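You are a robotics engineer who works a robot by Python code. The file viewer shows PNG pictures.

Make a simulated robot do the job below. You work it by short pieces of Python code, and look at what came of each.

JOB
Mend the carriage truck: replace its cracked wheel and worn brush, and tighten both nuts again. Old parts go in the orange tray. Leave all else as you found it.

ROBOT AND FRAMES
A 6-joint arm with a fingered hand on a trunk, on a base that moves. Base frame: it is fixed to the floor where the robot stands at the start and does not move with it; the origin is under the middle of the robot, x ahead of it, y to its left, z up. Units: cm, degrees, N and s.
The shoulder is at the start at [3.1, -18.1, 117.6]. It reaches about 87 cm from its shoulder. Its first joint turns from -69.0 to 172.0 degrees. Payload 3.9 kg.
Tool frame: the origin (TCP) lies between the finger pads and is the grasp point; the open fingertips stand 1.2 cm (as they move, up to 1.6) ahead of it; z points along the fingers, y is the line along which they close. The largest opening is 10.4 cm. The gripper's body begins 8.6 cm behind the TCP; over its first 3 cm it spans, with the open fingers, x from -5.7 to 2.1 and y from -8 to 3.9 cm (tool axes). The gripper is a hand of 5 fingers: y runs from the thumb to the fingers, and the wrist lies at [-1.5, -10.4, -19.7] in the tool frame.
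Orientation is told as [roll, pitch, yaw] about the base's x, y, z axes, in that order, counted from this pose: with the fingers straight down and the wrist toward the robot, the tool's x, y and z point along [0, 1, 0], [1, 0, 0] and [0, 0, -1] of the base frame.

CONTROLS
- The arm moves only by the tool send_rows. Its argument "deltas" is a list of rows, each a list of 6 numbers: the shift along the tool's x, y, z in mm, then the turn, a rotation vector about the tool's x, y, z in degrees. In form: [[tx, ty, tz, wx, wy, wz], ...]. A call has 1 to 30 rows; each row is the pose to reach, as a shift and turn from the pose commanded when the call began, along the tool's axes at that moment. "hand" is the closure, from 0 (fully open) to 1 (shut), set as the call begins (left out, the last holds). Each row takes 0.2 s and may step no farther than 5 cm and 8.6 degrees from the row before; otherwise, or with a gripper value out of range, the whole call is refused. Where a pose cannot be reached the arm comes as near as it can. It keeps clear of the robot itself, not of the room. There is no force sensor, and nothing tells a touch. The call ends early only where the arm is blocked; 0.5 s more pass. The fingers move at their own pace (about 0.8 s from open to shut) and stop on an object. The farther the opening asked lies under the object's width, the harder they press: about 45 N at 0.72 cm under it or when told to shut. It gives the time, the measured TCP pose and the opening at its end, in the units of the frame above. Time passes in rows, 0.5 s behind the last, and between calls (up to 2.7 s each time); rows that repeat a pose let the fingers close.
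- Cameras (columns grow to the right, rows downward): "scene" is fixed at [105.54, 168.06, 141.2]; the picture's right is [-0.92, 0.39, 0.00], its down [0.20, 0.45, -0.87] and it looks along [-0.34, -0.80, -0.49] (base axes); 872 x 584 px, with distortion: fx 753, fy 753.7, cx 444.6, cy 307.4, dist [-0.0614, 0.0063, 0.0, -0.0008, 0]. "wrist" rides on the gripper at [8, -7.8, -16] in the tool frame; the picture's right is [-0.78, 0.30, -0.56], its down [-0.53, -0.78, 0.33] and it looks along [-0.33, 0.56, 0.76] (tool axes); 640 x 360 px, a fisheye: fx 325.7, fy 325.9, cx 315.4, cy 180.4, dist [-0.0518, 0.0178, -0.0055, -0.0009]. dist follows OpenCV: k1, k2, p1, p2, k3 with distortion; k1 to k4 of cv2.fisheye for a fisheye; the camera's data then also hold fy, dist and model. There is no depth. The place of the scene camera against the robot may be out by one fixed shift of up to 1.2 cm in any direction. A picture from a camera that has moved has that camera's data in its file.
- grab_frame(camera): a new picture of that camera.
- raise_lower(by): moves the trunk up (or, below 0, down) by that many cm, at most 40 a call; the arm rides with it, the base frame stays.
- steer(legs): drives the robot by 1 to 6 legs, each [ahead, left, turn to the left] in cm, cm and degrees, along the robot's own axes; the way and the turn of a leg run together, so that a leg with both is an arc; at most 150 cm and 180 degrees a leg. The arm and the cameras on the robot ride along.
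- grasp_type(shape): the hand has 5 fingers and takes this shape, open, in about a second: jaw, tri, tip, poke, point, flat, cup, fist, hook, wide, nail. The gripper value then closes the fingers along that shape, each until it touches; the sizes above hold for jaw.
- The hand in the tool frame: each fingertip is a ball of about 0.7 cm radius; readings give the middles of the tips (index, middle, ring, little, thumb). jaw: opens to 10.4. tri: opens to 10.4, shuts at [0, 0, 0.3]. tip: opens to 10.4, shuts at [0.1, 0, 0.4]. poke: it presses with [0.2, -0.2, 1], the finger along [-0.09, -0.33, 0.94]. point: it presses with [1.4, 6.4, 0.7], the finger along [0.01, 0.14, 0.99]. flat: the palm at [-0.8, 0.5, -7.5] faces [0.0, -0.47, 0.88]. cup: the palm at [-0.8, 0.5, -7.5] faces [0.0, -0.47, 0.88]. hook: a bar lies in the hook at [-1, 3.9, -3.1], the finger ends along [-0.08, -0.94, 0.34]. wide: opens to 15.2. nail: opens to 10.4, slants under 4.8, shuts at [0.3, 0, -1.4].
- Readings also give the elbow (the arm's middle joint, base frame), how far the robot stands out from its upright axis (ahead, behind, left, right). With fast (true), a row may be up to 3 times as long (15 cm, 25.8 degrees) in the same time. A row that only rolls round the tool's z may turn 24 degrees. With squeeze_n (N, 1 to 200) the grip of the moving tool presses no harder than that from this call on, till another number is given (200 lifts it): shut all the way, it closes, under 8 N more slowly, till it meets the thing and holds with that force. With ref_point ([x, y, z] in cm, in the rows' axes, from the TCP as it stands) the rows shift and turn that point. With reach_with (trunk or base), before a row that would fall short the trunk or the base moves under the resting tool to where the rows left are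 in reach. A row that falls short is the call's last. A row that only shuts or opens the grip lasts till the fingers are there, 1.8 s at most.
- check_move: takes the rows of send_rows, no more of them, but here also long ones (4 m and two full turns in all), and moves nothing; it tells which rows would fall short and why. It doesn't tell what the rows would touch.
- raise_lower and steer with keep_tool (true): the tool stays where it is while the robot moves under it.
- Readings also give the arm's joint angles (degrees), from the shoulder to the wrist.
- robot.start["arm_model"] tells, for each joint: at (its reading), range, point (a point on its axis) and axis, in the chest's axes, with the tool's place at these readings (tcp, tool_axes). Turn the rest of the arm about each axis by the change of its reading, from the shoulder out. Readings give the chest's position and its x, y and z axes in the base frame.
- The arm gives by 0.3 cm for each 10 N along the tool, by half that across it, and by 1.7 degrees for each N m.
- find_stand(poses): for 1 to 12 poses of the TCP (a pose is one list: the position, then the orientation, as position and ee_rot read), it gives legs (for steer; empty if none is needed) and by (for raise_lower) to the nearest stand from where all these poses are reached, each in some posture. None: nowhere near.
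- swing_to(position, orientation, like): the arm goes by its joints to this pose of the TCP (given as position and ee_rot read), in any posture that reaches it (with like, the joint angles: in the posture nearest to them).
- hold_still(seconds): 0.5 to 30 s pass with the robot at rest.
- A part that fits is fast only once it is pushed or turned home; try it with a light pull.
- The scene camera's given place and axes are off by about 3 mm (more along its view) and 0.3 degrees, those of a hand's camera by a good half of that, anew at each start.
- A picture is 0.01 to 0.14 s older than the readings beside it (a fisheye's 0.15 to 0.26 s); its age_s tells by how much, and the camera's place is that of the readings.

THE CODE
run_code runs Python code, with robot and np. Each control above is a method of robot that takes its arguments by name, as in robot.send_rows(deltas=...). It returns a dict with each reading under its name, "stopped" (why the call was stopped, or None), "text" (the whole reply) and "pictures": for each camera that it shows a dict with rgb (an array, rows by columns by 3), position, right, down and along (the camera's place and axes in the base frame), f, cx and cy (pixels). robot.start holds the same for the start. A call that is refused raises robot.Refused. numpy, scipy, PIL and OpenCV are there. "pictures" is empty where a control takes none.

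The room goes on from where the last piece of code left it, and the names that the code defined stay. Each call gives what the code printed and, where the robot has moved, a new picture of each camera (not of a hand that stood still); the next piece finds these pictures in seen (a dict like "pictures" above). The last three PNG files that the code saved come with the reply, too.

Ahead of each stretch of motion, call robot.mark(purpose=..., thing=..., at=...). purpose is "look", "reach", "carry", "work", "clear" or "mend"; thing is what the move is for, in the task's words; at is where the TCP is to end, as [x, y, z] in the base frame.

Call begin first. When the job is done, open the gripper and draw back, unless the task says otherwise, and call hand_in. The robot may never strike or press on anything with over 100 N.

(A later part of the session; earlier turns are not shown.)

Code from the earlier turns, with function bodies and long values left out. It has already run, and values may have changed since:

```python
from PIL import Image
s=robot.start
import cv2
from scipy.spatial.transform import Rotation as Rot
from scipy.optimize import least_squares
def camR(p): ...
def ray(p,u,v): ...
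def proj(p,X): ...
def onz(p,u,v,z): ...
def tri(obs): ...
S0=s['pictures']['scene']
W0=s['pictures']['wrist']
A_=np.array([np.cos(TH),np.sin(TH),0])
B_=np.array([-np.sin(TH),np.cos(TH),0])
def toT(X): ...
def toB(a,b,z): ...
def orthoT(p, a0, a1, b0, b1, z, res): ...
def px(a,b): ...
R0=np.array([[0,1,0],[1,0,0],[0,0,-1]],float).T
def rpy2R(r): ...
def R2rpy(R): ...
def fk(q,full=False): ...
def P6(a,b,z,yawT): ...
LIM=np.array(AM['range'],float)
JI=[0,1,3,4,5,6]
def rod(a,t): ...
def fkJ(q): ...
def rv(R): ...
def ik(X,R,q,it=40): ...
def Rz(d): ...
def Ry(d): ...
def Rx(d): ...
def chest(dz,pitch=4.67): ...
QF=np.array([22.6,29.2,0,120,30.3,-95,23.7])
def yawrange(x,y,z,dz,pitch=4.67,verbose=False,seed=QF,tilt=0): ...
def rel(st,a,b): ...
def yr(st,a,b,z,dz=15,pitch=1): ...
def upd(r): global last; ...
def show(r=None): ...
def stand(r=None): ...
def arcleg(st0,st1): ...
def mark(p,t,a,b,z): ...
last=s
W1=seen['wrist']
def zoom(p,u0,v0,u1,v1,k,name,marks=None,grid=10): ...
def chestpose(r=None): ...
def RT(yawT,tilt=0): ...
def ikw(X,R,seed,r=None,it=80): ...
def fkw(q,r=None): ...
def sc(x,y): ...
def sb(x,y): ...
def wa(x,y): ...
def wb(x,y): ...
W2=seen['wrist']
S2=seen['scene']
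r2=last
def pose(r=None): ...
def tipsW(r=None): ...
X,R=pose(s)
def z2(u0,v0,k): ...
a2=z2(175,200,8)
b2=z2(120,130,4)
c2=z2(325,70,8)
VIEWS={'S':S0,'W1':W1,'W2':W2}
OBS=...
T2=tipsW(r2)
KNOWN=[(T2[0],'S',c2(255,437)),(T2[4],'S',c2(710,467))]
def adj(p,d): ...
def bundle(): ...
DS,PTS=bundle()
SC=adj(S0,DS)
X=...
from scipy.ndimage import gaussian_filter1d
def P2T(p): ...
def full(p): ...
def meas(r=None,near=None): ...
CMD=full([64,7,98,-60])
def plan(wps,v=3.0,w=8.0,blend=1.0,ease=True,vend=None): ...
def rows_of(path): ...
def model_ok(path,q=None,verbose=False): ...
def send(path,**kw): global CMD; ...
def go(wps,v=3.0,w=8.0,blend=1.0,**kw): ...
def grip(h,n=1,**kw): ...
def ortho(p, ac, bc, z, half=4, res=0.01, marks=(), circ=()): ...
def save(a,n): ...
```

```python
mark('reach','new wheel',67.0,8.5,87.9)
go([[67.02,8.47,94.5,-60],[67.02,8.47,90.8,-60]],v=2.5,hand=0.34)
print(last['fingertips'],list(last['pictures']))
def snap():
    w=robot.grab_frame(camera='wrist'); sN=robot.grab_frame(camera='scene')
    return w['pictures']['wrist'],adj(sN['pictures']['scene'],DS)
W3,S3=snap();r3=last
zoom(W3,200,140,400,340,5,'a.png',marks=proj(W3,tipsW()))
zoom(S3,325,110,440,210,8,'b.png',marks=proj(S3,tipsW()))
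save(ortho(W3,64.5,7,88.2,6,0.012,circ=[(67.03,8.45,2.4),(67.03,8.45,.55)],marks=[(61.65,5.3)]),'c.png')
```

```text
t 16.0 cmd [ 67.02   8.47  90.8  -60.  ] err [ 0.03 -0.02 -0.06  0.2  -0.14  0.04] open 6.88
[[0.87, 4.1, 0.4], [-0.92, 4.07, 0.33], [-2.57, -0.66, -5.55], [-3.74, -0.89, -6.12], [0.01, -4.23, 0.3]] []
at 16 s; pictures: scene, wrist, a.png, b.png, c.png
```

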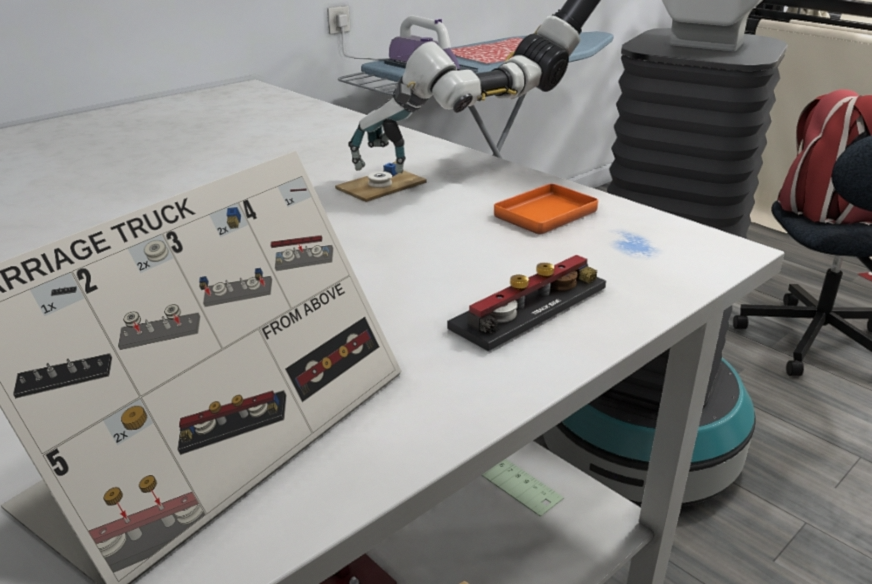

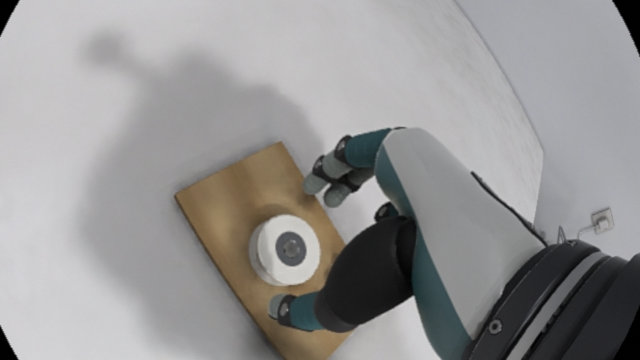

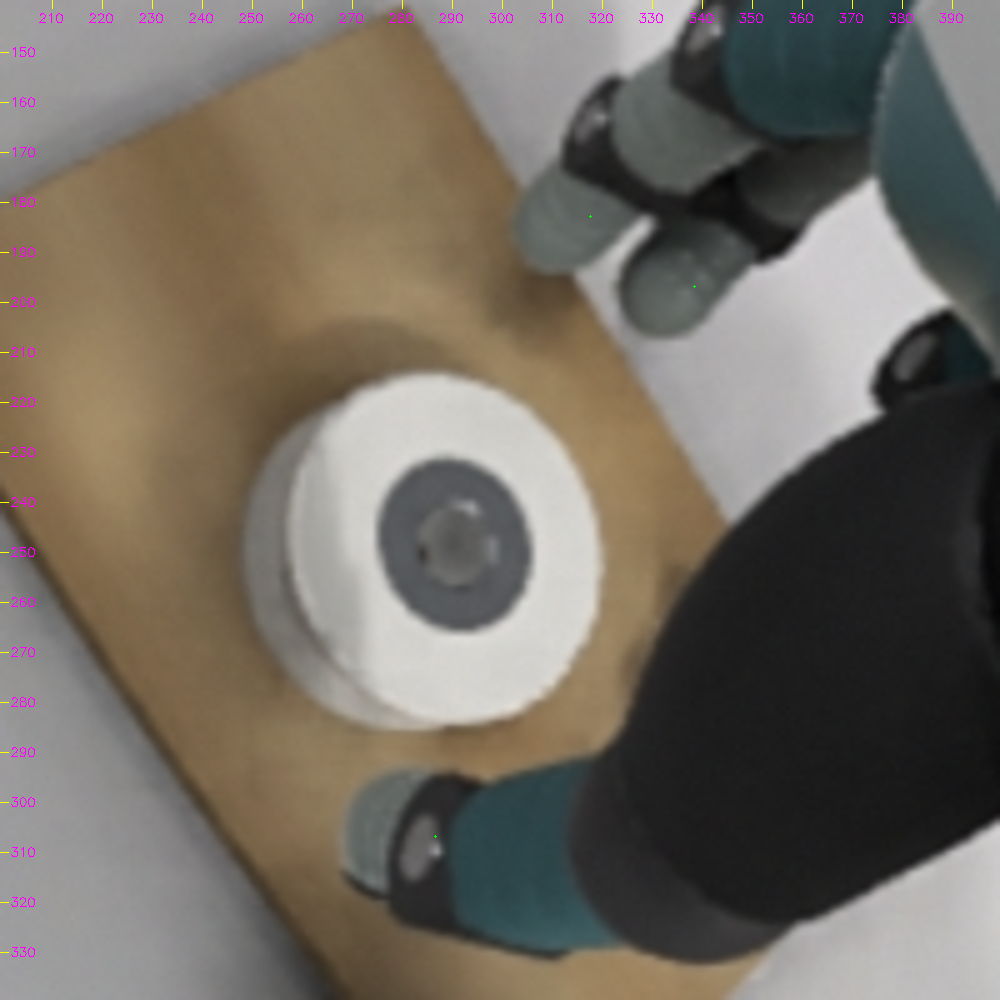

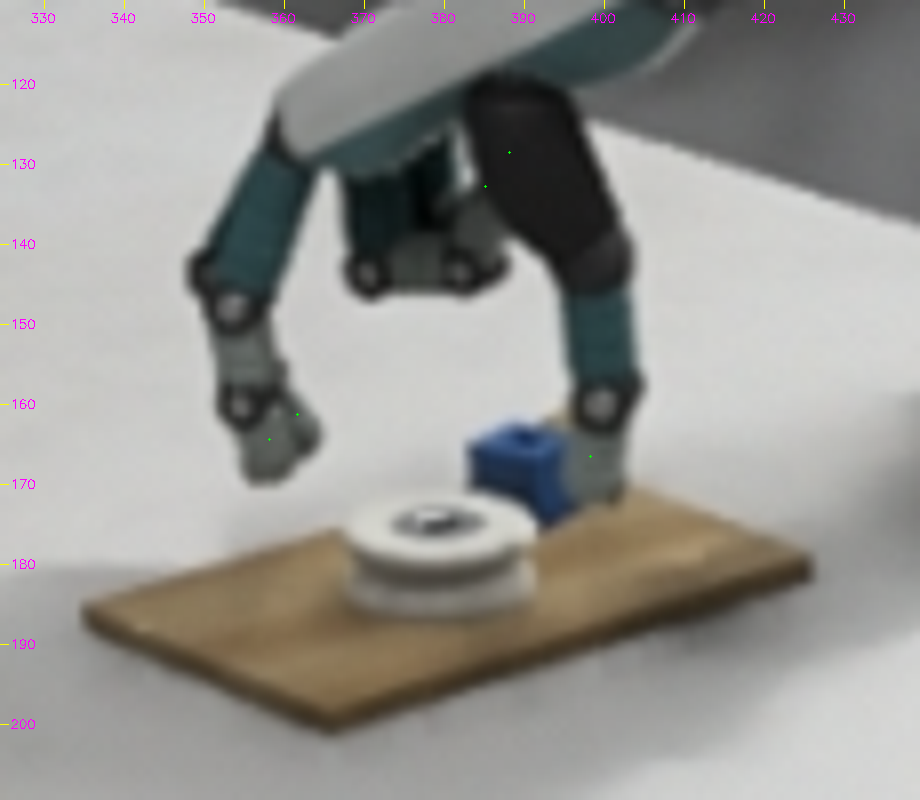

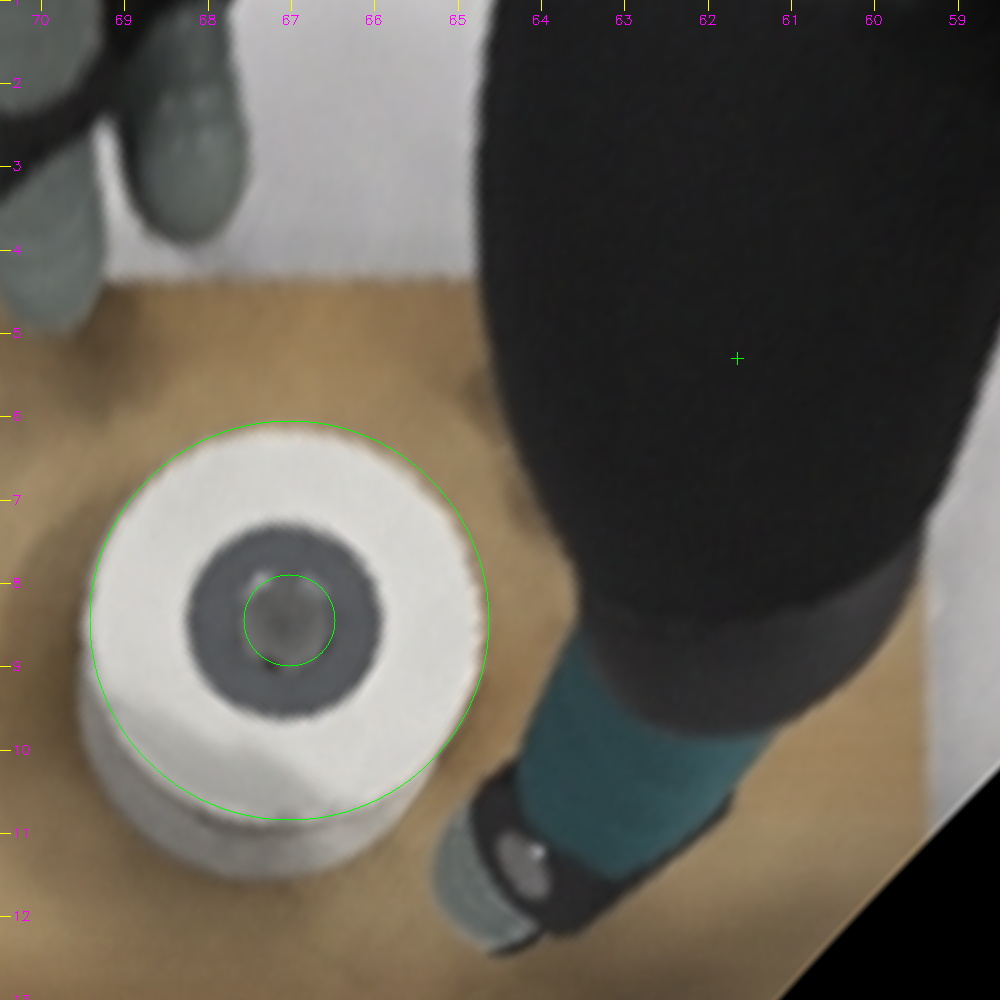

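```python
go([[67.05,8.44,87.62,-60]],v=1.3,blend=0.6)
grip(1.0,squeeze_n=12); print(last['fingertips'])
W4,S4=snap();r4=last
zoom(W4,230,160,390,320,6,'a.png',marks=proj(W4,tipsW()))
zoom(S4,325,110,440,210,8,'b.png',marks=proj(S4,tipsW()))
for p in ([66,49,87.3,-20],[57,54,87.5,60],[57,54,87.5,45],[58,53,87.5,80]):
    print(p,ikw(*P2T(p),last['joint angles']))
```

```text
t 17.1 cmd [ 67.05   8.44  87.62 -60.  ] err [-0.01 -0.16  0.34  0.3  -0.31 -0.07] open 6.84
t 17.9 cmd [ 67.05   8.44  87.62 -60.  ] err [ 0.03 -0.13  0.33  0.2  -0.17 -0.1 ] open 5.97
[[0.88, 3.19, 0.38], [-0.92, 3.82, 0.35], [-2.57, -0.66, -5.55], [-3.74, -0.89, -6.12], [0.03, -3.97, 0.31]]
[66, 49, 87.3, -20] (array([ 41.35, -16.05,   0.  ,  39.3 , -44.83, -61.28,  62.71]), True)
[57, 54, 87.5, 60] (array([ 28.3 , -14.5 ,   0.  ,  73.36,   8.97, -72.06, -37.54]), True)
[57, 54, 87.5, 45] (array([ 25.27, -18.04,   0.  ,  75.24,  -3.03, -66.51, -22.48]), True)
[58, 53, 87.5, 80] (array([ 35.46,  -8.93,   0.  ,  64.54,  23.38, -79.33, -56.81]), True)
at 18 s; pictures: scene, wrist, a.png, b.png
```

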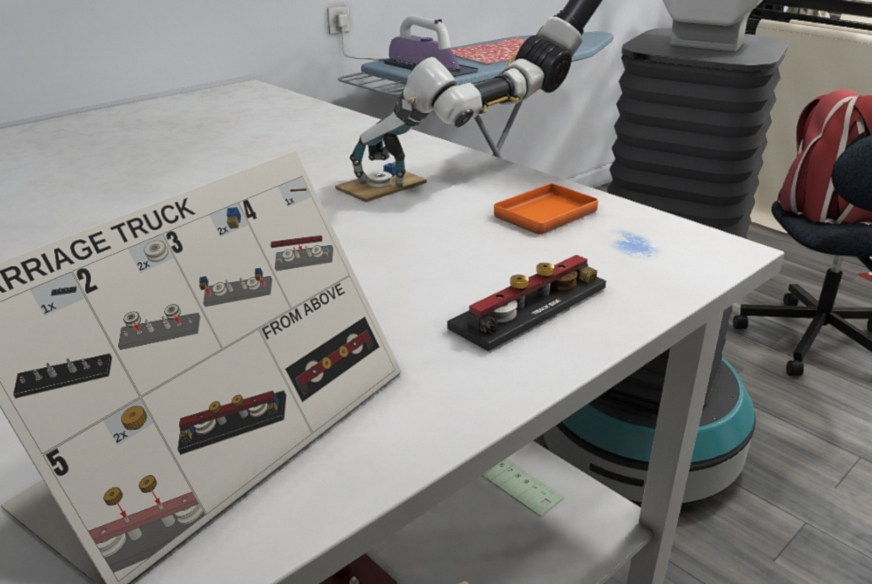

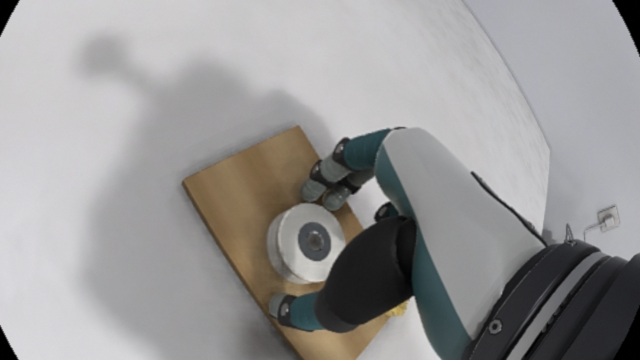

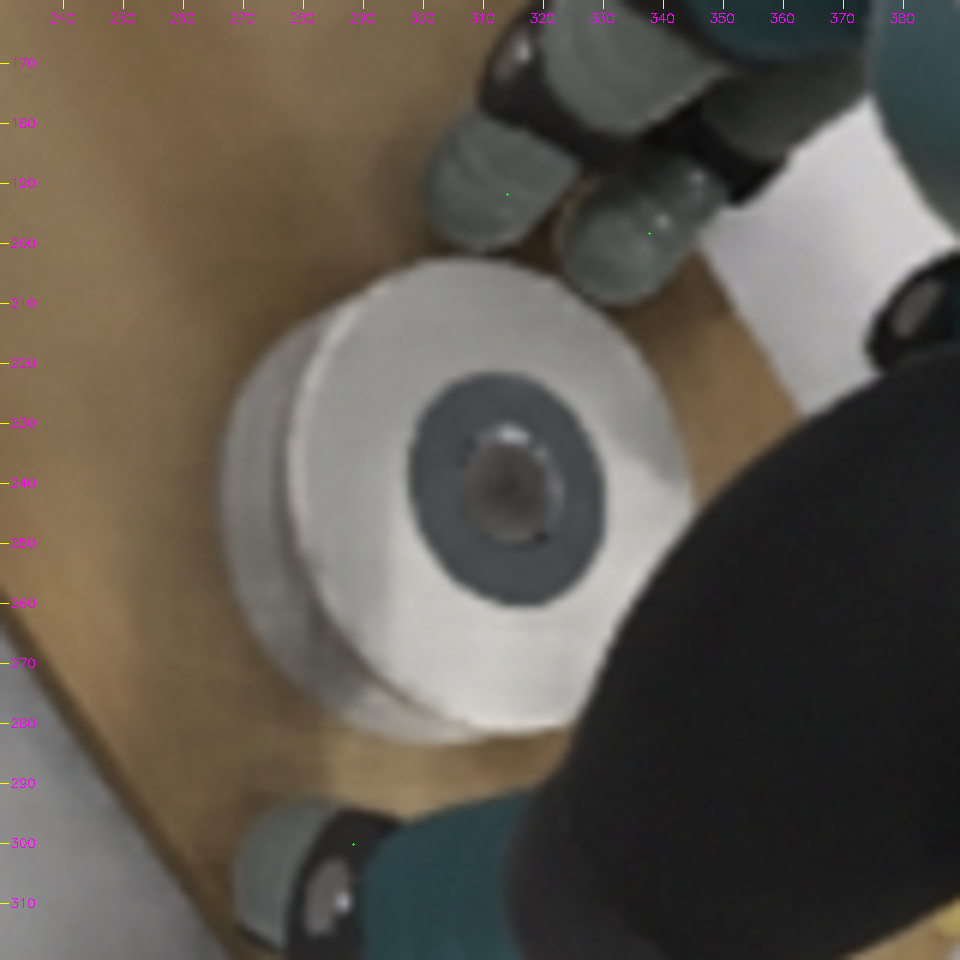

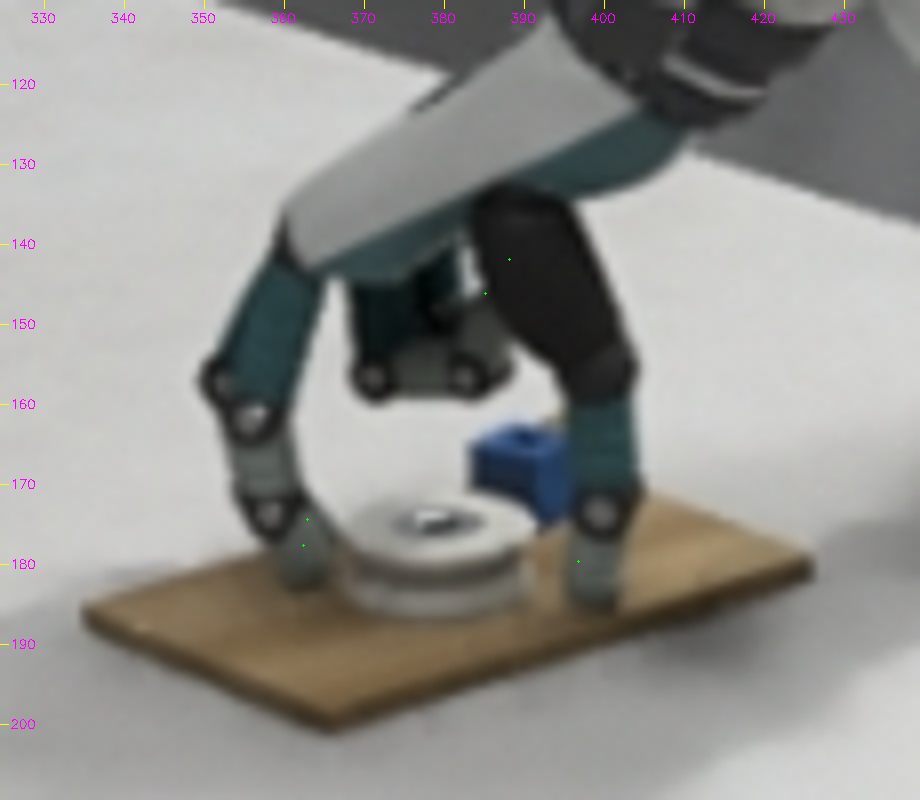

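```python
send([[67.05,8.44,88.22,-60]]*3); print(last['fingertips'])
W4,S4=snap();r4=last
zoom(W4,230,160,390,320,6,'a.png',marks=proj(W4,tipsW()))
zoom(S4,325,110,440,210,8,'b.png',marks=proj(S4,tipsW()))
```

```text
t 19.0 cmd [ 67.05   8.44  88.22 -60.  ] err [-0.07 -0.   -0.14  0.2  -0.14  0.04] open 4.59
[[0.93, 2.07, 0.43], [-0.91, 3.33, 0.36], [-2.46, -0.68, -5.66], [-3.49, -0.79, -6.32], [0.0, -3.62, 0.31]]
at 19 s; pictures: scene, wrist, a.png, b.png
```

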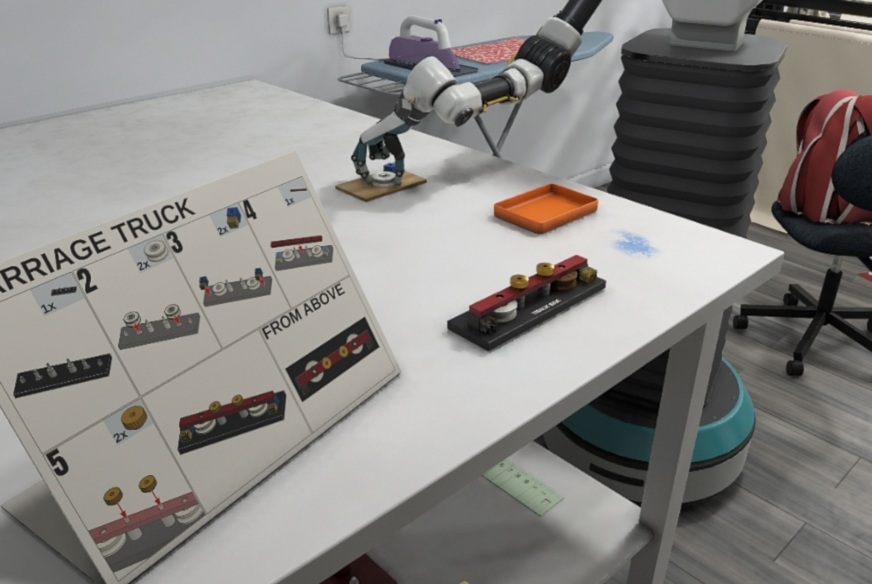

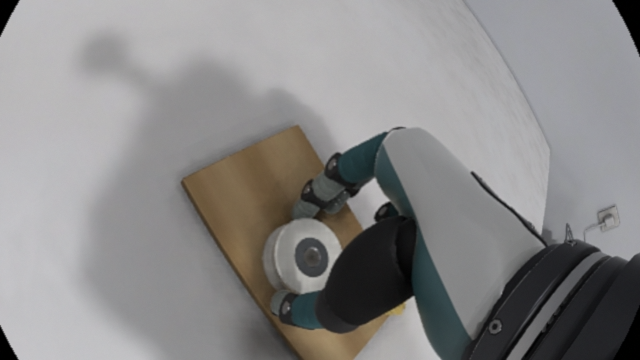

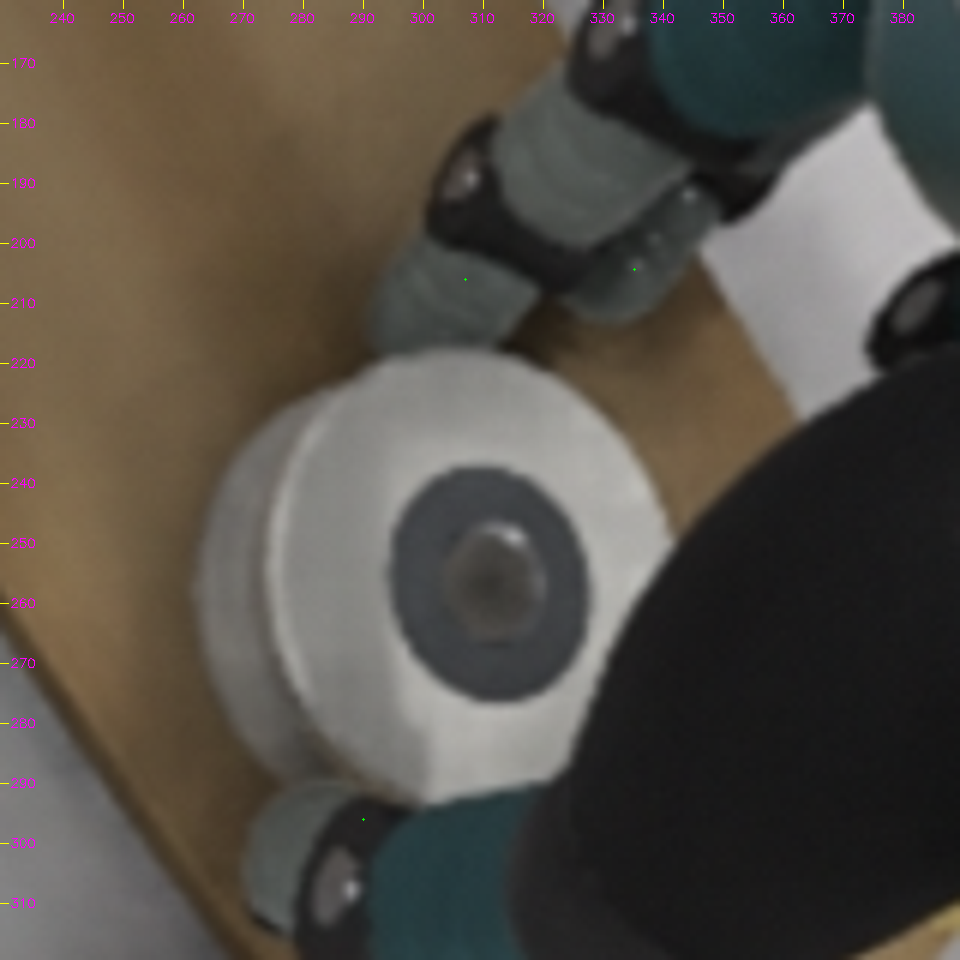

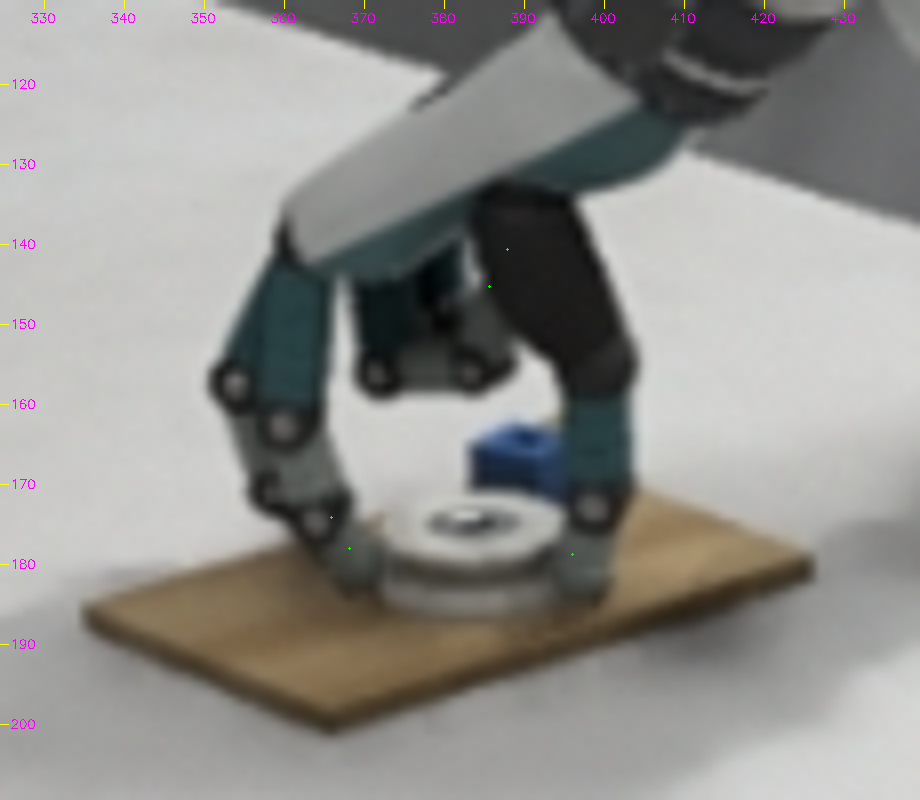

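```python
mark('carry','new wheel',65,50,87.7)
go([[67.05,8.44,91.5,-60]],v=0.9,blend=0.6); print(last['fingertips'])
W5,S5=snap();r5=last
zoom(W5,230,160,390,320,6,'a.png',marks=proj(W5,tipsW()))
zoom(S5,325,100,440,210,8,'b.png',marks=proj(S5,tipsW()))
```

```text
t 20.7 cmd [ 67.05   8.44  91.5  -60.  ] err [-0.02  0.05  0.1   0.2  -0.14  0.04] open 3.66
[[0.89, 1.99, 0.48], [-0.88, 2.46, 0.26], [-2.6, -0.46, -6.69], [-3.67, -0.64, -7.04], [0.03, -3.38, 0.33]]
at 21 s; pictures: scene, wrist, a.png, b.png
```

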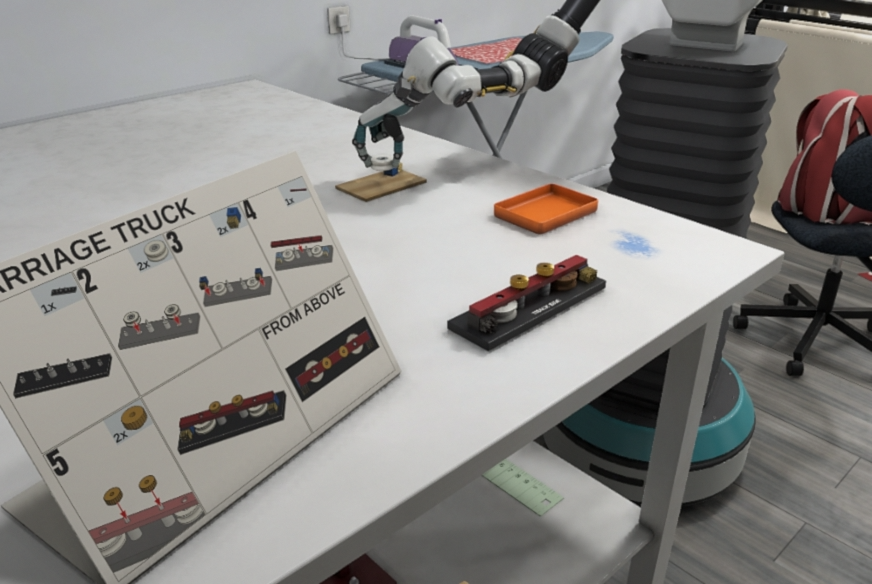

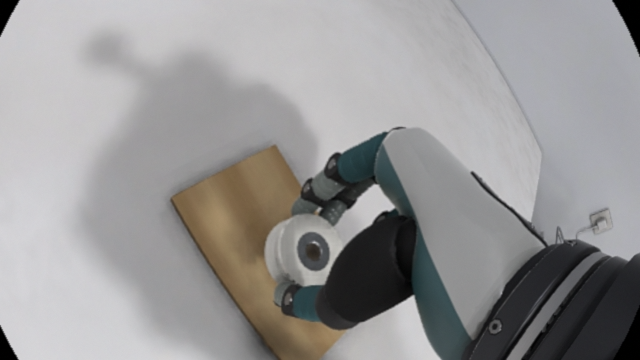

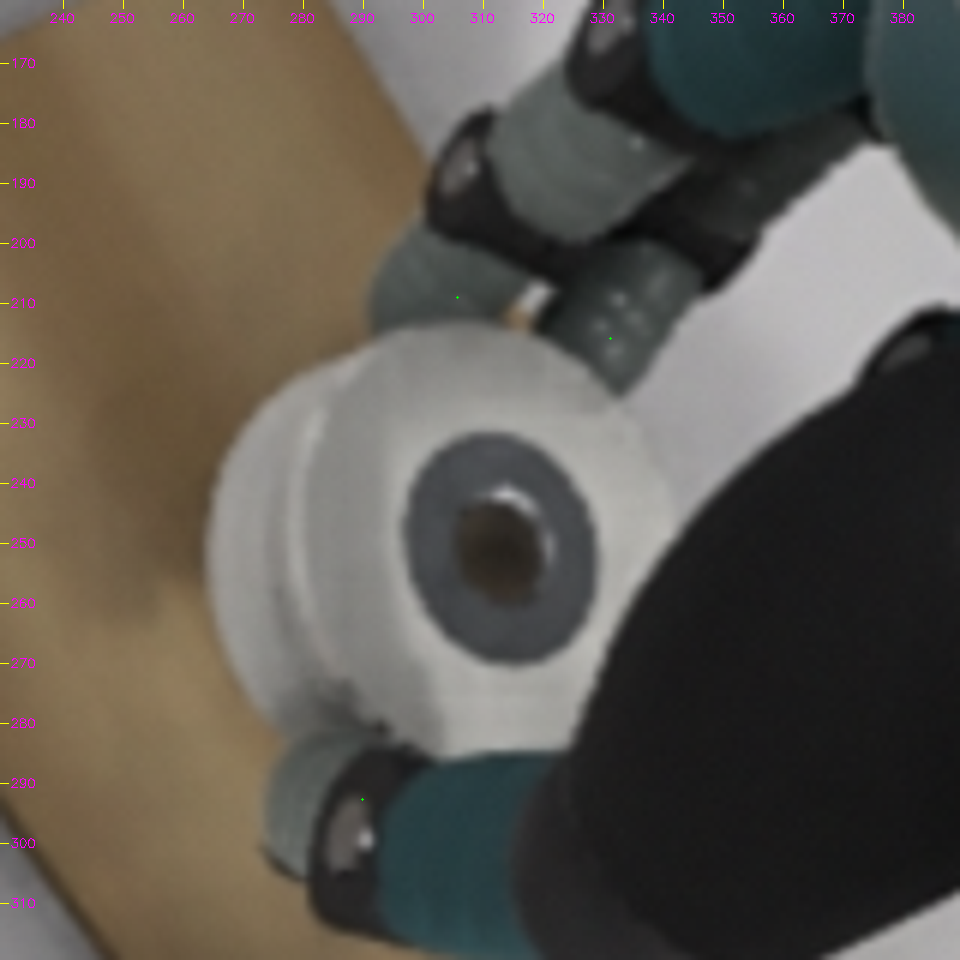

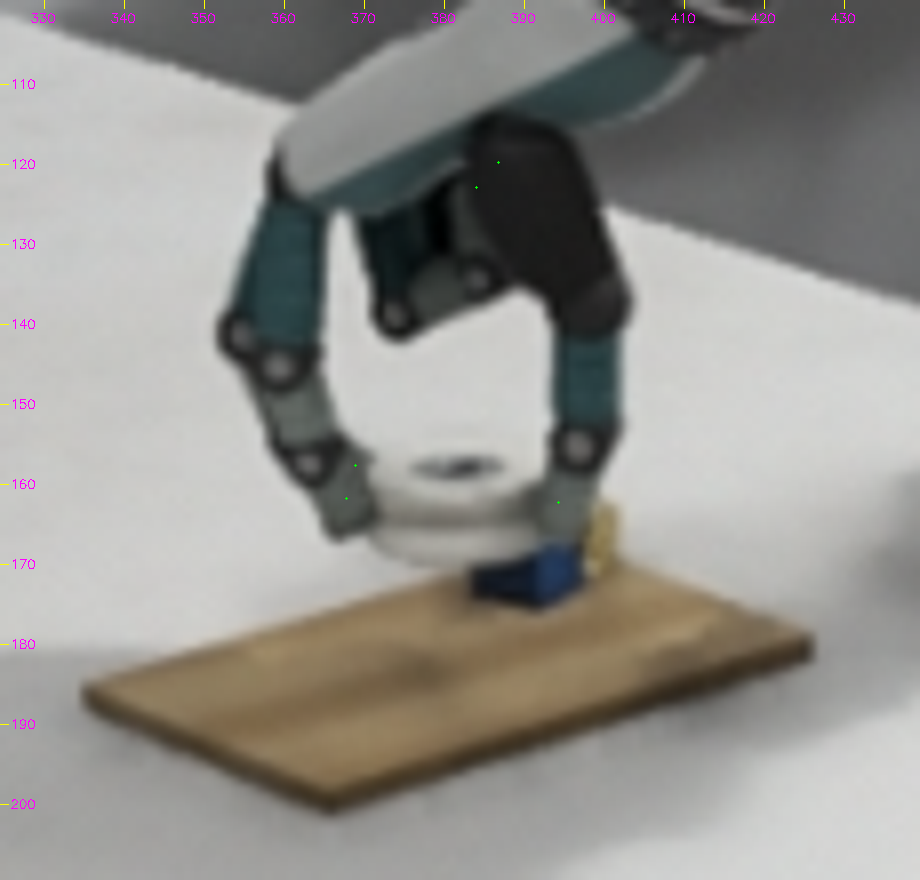

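```python
wp=[[67,9,96,-60],[65,50,95,-5],[65,50,88.3,-5]]
print(model_ok(plan(wp),verbose=True))
mark('carry','new wheel',65,50,87.8)
go(wp,v=[2.5,4.0,2.0],blend=1.4); print(last['fingertips'])
W6,S6=snap();r6=last
zoom(W6,230,160,390,320,6,'a.png',marks=proj(W6,tipsW()))
u,v=proj(S6,pose()[0])[0].astype(int)
zoom(S6,u-60,v-60,u+60,v+40,8,'b.png',marks=proj(S6,tipsW()))
```

```text
end q [ 36. -17.   0.  53. -37. -60.  41.] min margin 4.7 lowest elbow 105.7
True
t 23.8 cmd [65.  50.  88.3 -5. ] err [ 0.21 -6.07  6.8  -8.1   0.05 -0.22] open 0.0
[[0.89, 0.26, 0.41], [-0.97, 0.56, 0.33], [-2.51, -0.77, -5.44], [-3.63, -0.84, -6.21], [0.05, -0.41, 0.34]]
at 24 s; pictures: scene, wrist, a.png, b.png
```

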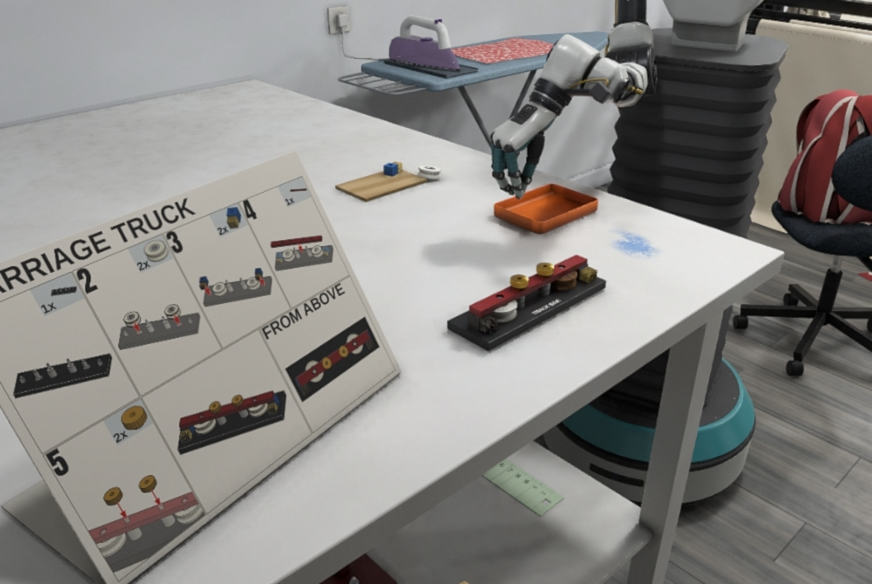

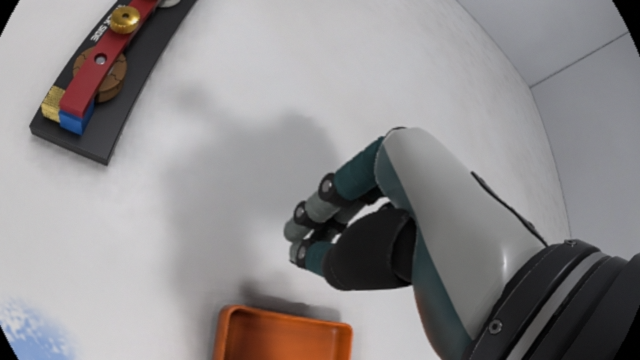

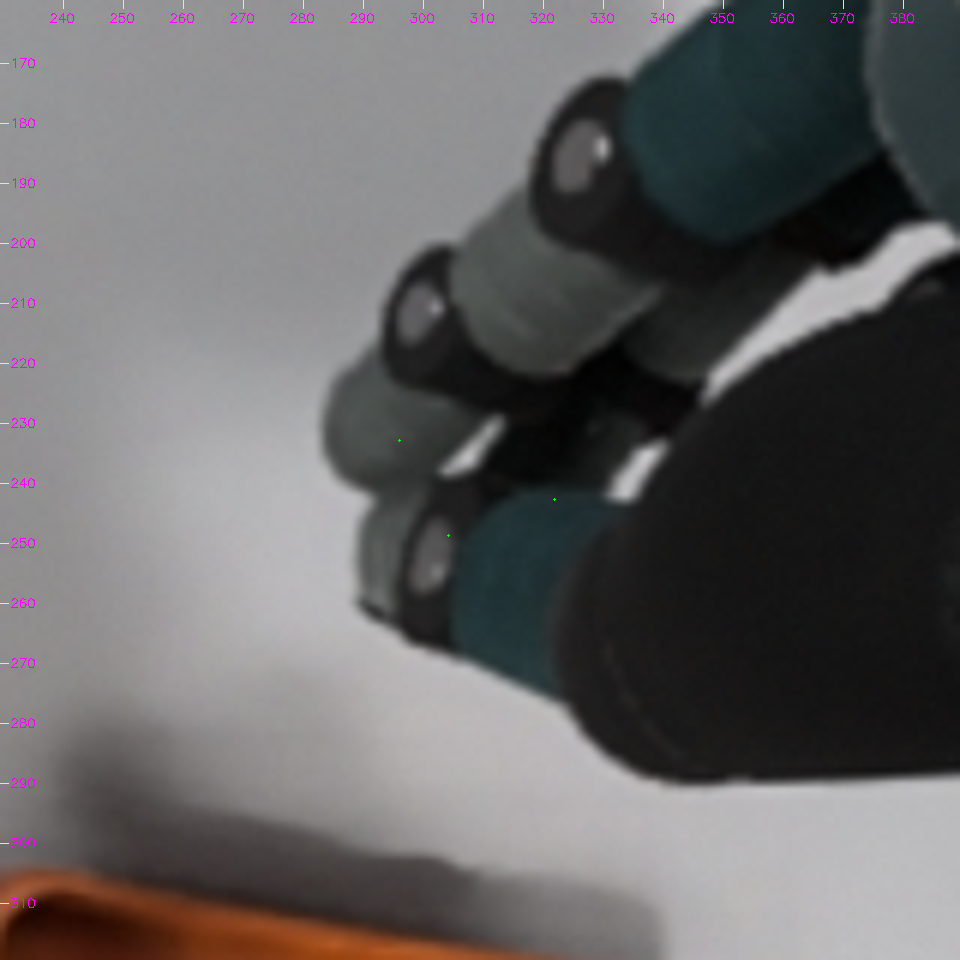

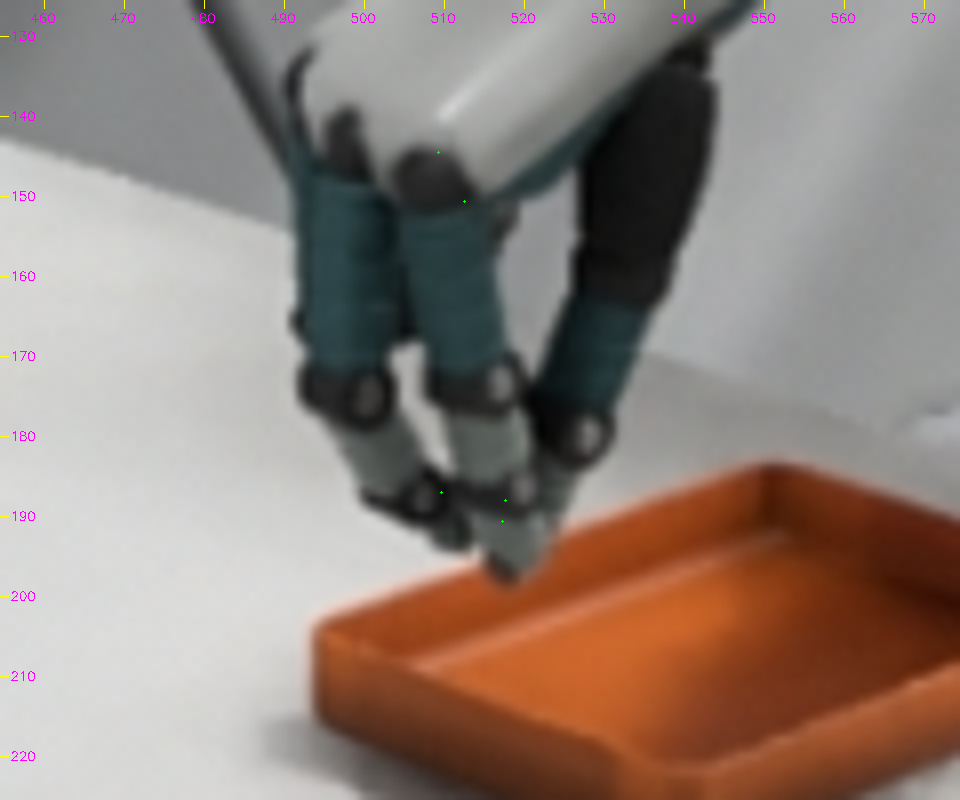

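```python
print(last['text']); print([k for k in last if k not in s])
zoom(S6,325,140,460,210,9,'a.png')
print(toT(onz(S6,429,169,87.7)))
```

```text
time_s: 23.8
position: [46.8, 63.18, 95.1]
ee_rot: [0.1, -0.2, 6.4]
opening: 0.0
shape: tri
fingertips: [[0.89, 0.26, 0.41], [-0.97, 0.56, 0.33], [-2.51, -0.77, -5.44], [-3.63, -0.84, -6.21], [0.05, -0.41, 0.34]]
joint angles: [33.9, -14.4, 0.0, 70.4, -34.8, -74.7, 37.6]
elbow: [11.59, 43.7, 108.29]
out of reach, approached as far as the arm can: row 13 (row 13: the arm would meet the robot's body; short by 2.3 cm and 3.0 degrees)
joints allow a turn about the tool's z of: [0.0, -120.0]
trunk travel left (down, up): [-43.0, 2.7]
robot x, y, heading: [-11.07, 37.74, 39.1]
stands out: [65.2, 30.8, 28.4, 28.5]
chest position: [-13.36, 36.16, 132.82]
chest axes: [[0.7775, 0.6289, -0.0039], [-0.6289, 0.7775, 0.0015], [0.004, 0.0012, 1.0]]
['out of reach, approached as far as the arm can', "joints allow a turn about the tool's z of"]
[56.21 11.51 87.7 ]
at 24 s; pictures: a.png
```

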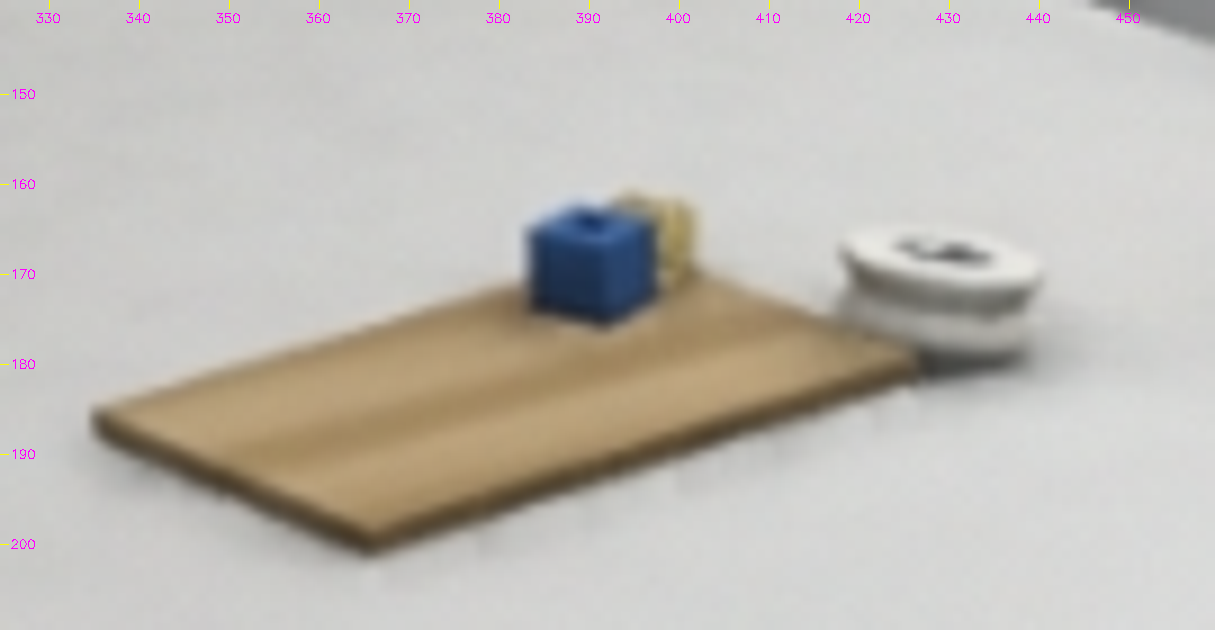

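```python
from scipy.ndimage import map_coordinates, gaussian_filter
def circ3(c,n,r,ang):
    n=np.array(n,float);n/=np.linalg.norm(n);e1=np.cross(B_,n);e1/=np.linalg.norm(e1);e2=np.cross(n,e1)
    return c+r*(np.cos(ang)[:,None]*e1+np.sin(ang)[:,None]*e2)
def edges(p,uv,nrm,sign,rng=3,chan=None,thr=3):
    g=p['rgb'].astype(float)@(np.array([.33,.34,.33]) if chan is None else np.array(chan)); g=gaussian_filter(g,0.6)
    t=np.arange(-rng,rng+.01,0.1); out=[];ok=[]
    for q,n in zip(uv,nrm):
        pr=map_coordinates(g,[q[1]+t*n[1],q[0]+t*n[0]],order=3,prefilter=False,mode='nearest'); d=np.gradient(pr,t)
        d=np.abs(d) if sign==0 else sign*d
        i=np.argmax(d); ok.append(0<i<len(t)-1 and d[i]>thr); out.append(q+t[i]*n)
    return np.array(out),np.array(ok)
def circ_edges(p,c,n,r,sign,ang=None,rng=3,chan=None,thr=3):
    ang=np.radians(np.arange(0,360,6)) if ang is None else np.radians(ang)
    uv=proj(p,circ3(c,n,r,ang)); tg=proj(p,circ3(c,n,r,ang+.01))-uv; nr=np.stack([tg[:,1],-tg[:,0]],1); nr/=np.linalg.norm(nr,axis=1)[:,None]
    o=proj(p,circ3(c,n,r*1.05,ang))-uv; nr*=np.sign((nr*o).sum(1))[:,None]
    e,ok=edges(p,uv,nr,sign,rng,chan,thr); return e[ok]
def rays(p,E): return np.array([ray(p,*e)[1] for e in E])
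def circ_res(p,D,c,n,r):
    o=np.array(p['position']);X=o+D*(((c-o)@n)/(D@n))[:,None]; return np.linalg.norm(X-c,axis=1)-r
def nrm(t): n=np.array([0,0,1.])+t[0]*A_+t[1]*B_; return n/np.linalg.norm(n)
def fit_hub(p,c,r=1.17,free='tz',t0=(0,0)):
    c=np.array(c,float);t=np.array(t0,float)
    for it in range(3):
        E=circ_edges(p,c,nrm(t),r,+1,rng=4 if it==0 else 2);D=rays(p,E)
        if free=='tz':
            o=least_squares(lambda x:circ_res(p,D,x[:3],nrm(x[3:5]),r),np.r_[c,t],loss='soft_l1',f_scale=.02);c=o.x[:3];t=o.x[3:5]
        else:
            o=least_squares(lambda x:circ_res(p,D,np.r_[x[:2],c[2]],nrm(t),x[2]),np.r_[c[:2],r],loss='soft_l1',f_scale=.02);c=np.r_[o.x[:2],c[2]];r=o.x[2]
    return c,t,r,np.std(o.fun),len(E)
for z in (88.0,88.2,88.4):
    for nm,p,uv in (('W2',W2,(216.5,240.3)),('W3',W3,(290.5,248.5))):
        c,t,r,e,n=fit_hub(p,onz(p,*uv,z),free='r');print(z,nm,toT(c),round(r,3),round(e,3),n)
for nm,p,uv,rr,z in (('W4',W4,(311.3,256.5),r4,88.2),('W5',W5,(313,251),r5,91.7)):
    c,t,r,e,n=fit_hub(p,onz(p,*uv,z));X,R=pose(rr);print(nm,toT(c),'tool',R.T@(c-X),'normal tool',R.T@nrm(t),e,n)
```

```text
88.0 W2 [67.02  8.37 88.  ] 1.201 0.01 60
88.0 W3 [67.05  8.35 88.  ] 1.187 0.007 60
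88.2 W2 [67.02  8.44 88.2 ] 1.192 0.01 60
88.2 W3 [67.09  8.46 88.2 ] 1.174 0.007 60
88.4 W2 [67.02  8.52 88.4 ] 1.182 0.009 60
88.4 W3 [67.12  8.58 88.4 ] 1.161 0.006 60
W4 [66.3   9.29 88.37] tool [-0.16 -1.08 -0.29] normal tool [-0.01  0.01 -1.  ] 0.006445958725844286 60
W5 [66.59  8.99 92.  ] tool [-0.13 -0.65 -0.4 ] normal tool [-0.03  0.04 -1.  ] 0.007886629107598719 60
at 24 s; pictures: none, as the robot has not moved
```

```python
LIM[1,0]=-11.0
def chest(dz,pitch=0.2): return np.array([-2.8,-0.3,132.8+dz-15]),Ry(pitch)
def yawrange(x,y,z,dz=15,pitch=0.2):
    c,Rc=chest(dz,pitch); X=Rc.T@(np.array([x,y,z])-c); best=None;done=[]
    for y0 in (0,-40,40,-80,80):
        if any(lo<=y0<=hi for lo,hi in done): continue
        q,ok=ik(X,Rc.T@Rz(y0)@R0,QF,50)
        if not ok: continue
        out=[]
        for sg in (-1,1):
            qq=q.copy();yy=y0
            while abs(yy)<270:
                q2,ok=ik(X,Rc.T@Rz(yy+5*sg)@R0,qq,15)
                if not ok or np.abs(q2-qq).max()>16: break
                qq=q2;yy+=5*sg
            out.append(yy)
        done.append(out)
        if best is None or out[1]-out[0]>best[1]-best[0]: best=out
    return best
def yr(st,a,b,z,dz=15):
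    r=yawrange(*rel(st,a,b),z,dz); return None if r is None else (round(r[0]+st[2]),round(r[1]+st[2]))
stS=stand()
for p in [(65,50),(66,44),(66,40),(66,36),(64,47),(58,52),(68,40),(70,42),(56.3,11.5),(61.7,5.3)]: print(p,yr(stS,*p,87.8),yr(stS,*p,95))
for st in [(55,112,-35),(58,111,-40),(60,112,-35),(56,111,-30),(62,112,-40)]:
    print(st,'nA',yr(st,84.5,62.5,91.5),'nB',yr(st,78.8,62.5,91.5),'br',yr(st,92.3,62.5,89),'wh',yr(st,75,62.5,88.5),'tray',yr(st,53,41,88),'stg',yr(st,66,40,88),yr(st,64,52,88))
```

```text
(65, 50) (35, 85) (40, 100)
(66, 44) (0, 90) (10, 100)
(66, 40) (-35, 90) (-20, 105)
(66, 36) (-80, 95) (-90, 110)
(64, 47) (25, 95) (30, 110)
(58, 52) (70, 120) (75, 135)
(68, 40) (-60, 80) (-40, 95)
(70, 42) (-45, 70) (-35, 80)
(56.3, 11.5) (-115, 135) (-85, 115)
(61.7, 5.3) (-125, 80) (-145, 100)
(55, 112, -35) nA (-90, 90) nB (-150, 65) br (-65, 50) wh (-155, 70) tray (-185, 15) stg (-150, 0) (-170, 75)
(58, 111, -40) nA (-60, 70) nB (-80, 60) br (-40, 55) wh (-160, 65) tray (-190, 15) stg (-155, 5) (-170, 70)
(60, 112, -35) nA (-155, 65) nB (-145, 65) br (-80, 70) wh (-150, 70) tray (-195, 10) stg (-165, 5) (-165, 75)
(56, 111, -30) nA (-150, 75) nB (-140, 70) br (-150, 65) wh (-145, 75) tray (-200, -45) stg (-165, 15) (-155, 80)
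(62, 112, -40) nA (-80, 60) nB (-150, 60) br (-55, 70) wh (-155, 65) tray (-190, 5) stg (-160, 0) (-170, 70)
at 24 s; pictures: none, as the robot has not moved
```

```python
for p,c in ((W2,[64,7,98,-60]),(W3,[67.02,8.47,90.8,-60]),(W5,[67.05,8.44,91.5,-60])):
    X,R=P2T(c);print(R.T@(p['position']-X),(R.T@camR(p).T).T.round(4).tolist())
CMD=meas();CMD[4:]=0;print(CMD)
def chk(path):
    out=robot.check_move(deltas=rows_of(path if len(path)<=30 else path[np.linspace(0,len(path)-1,30).astype(int)]))
    return out
wp=[[56.3,11.5,94,-75]]
path=plan(wp,v=4.0,blend=1.2);print(model_ok(path,verbose=True));o=chk(path);print(o)
```

```text
[  8.23  -7.81 -15.98] [[-0.7741, 0.2983, -0.5584], [-0.5385, -0.774, 0.3329], [-0.3329, 0.5584, 0.7599]]
[  8.23  -7.79 -15.83] [[-0.7742, 0.2985, -0.558], [-0.5387, -0.7739, 0.3332], [-0.3324, 0.5585, 0.76]]
[  8.2   -7.91 -16.07] [[-0.774, 0.2982, -0.5585], [-0.5387, -0.7737, 0.3334], [-0.3327, 0.559, 0.7595]]
[ 65.21  43.93  95.1  -13.1    0.     0.  ]
model: trouble at [ 65.12  43.63  95.09 -13.67   0.     0.  ] [ 34. -11.   0.  70. -34. -75.  38.]
False
{'stopped': None, 'text': 'every row is in reach\nfingertips at the last pose, as now bent (base frame): [[50.3, 30.0, 93.7], [49.0, 28.7, 93.8], [46.9, 28.9, 99.6], [45.9, 28.3, 100.3], [49.1, 30.0, 93.8]]', 'every row is in reach': '', 'fingertips at the last pose, as now bent (base frame)': [[50.3, 30.0, 93.7], [49.0, 28.7, 93.8], [46.9, 28.9, 99.6], [45.9, 28.3, 100.3], [49.1, 30.0, 93.8]], 'pictures': {}}
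at 24 s; pictures: scene, wrist
```

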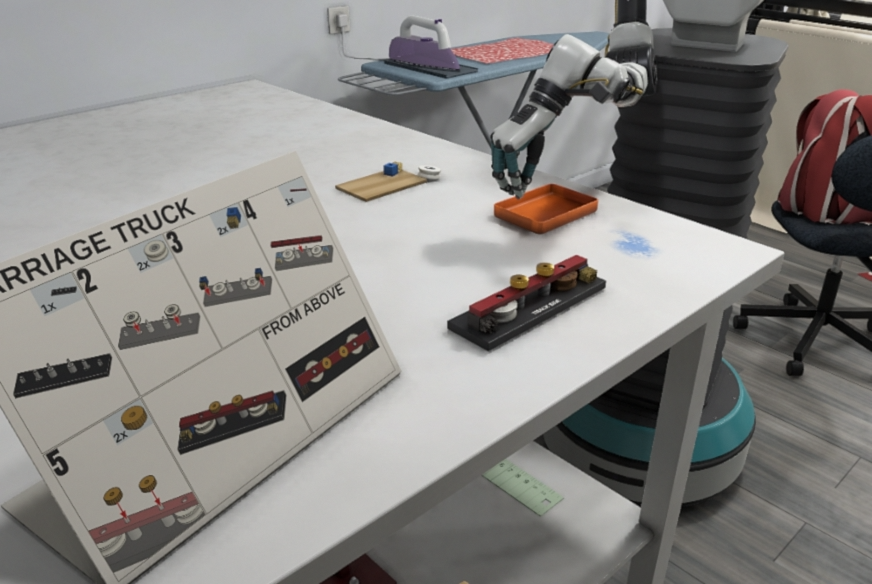

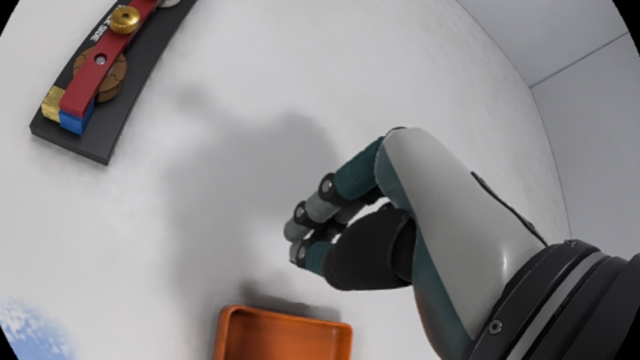

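```python
def send(path,check=True,**kw):
    global CMD
    path=[full(p) for p in path]
    while len(path):
        part,path=path[:30],path[30:]
        rows=rows_of(part)
        if check and np.abs(np.array(rows)).max()>8:
            o=robot.check_move(deltas=rows)
            if 'every row is in reach' not in o['text']: print(o['text']); raise RuntimeError('check')
        r=upd(robot.send_rows(deltas=rows,**kw)); CMD=part[-1].copy()
        if r.get('stopped') or 'out of reach' in r['text']:
            print(r['text']); CMD=meas(); raise RuntimeError('stopped')
    m=meas(); print('t %.1f'%r['time_s'],'cmd',CMD[:4],'err',(m-CMD),'open',r['opening'],'tips',[r['fingertips'][i] for i in (0,1,4)])
    return r
def go(wps,v=3.0,w=8.0,blend=1.0,**kw): return send(plan(wps,v,w,blend),**kw)
def H(op): return float(np.clip(1-op/10.4,0,1))
mark('mend','new wheel',56.3,11.5,88)
go([[60,18,95,-65],[56.3,11.5,92.5,-80]],v=4.0,blend=1.2,hand=H(6.8))
W7,S7=snap();r7=last
zoom(W7,200,160,380,340,5,'a.png',marks=proj(W7,tipsW()))
save(ortho(W7,57.5,10.5,87.9,6,0.012),'b.png')
```

```text
t 26.6 cmd [ 56.3  11.5  92.5 -80. ] err [ 0.14  0.21  0.14 -0.1   0.12 -0.08] open 6.69 tips [[0.81, 4.09, 0.45], [-0.85, 4.09, 0.34], [0.02, -4.13, 0.32]]
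at 27 s; pictures: scene, wrist, a.png, b.png
```

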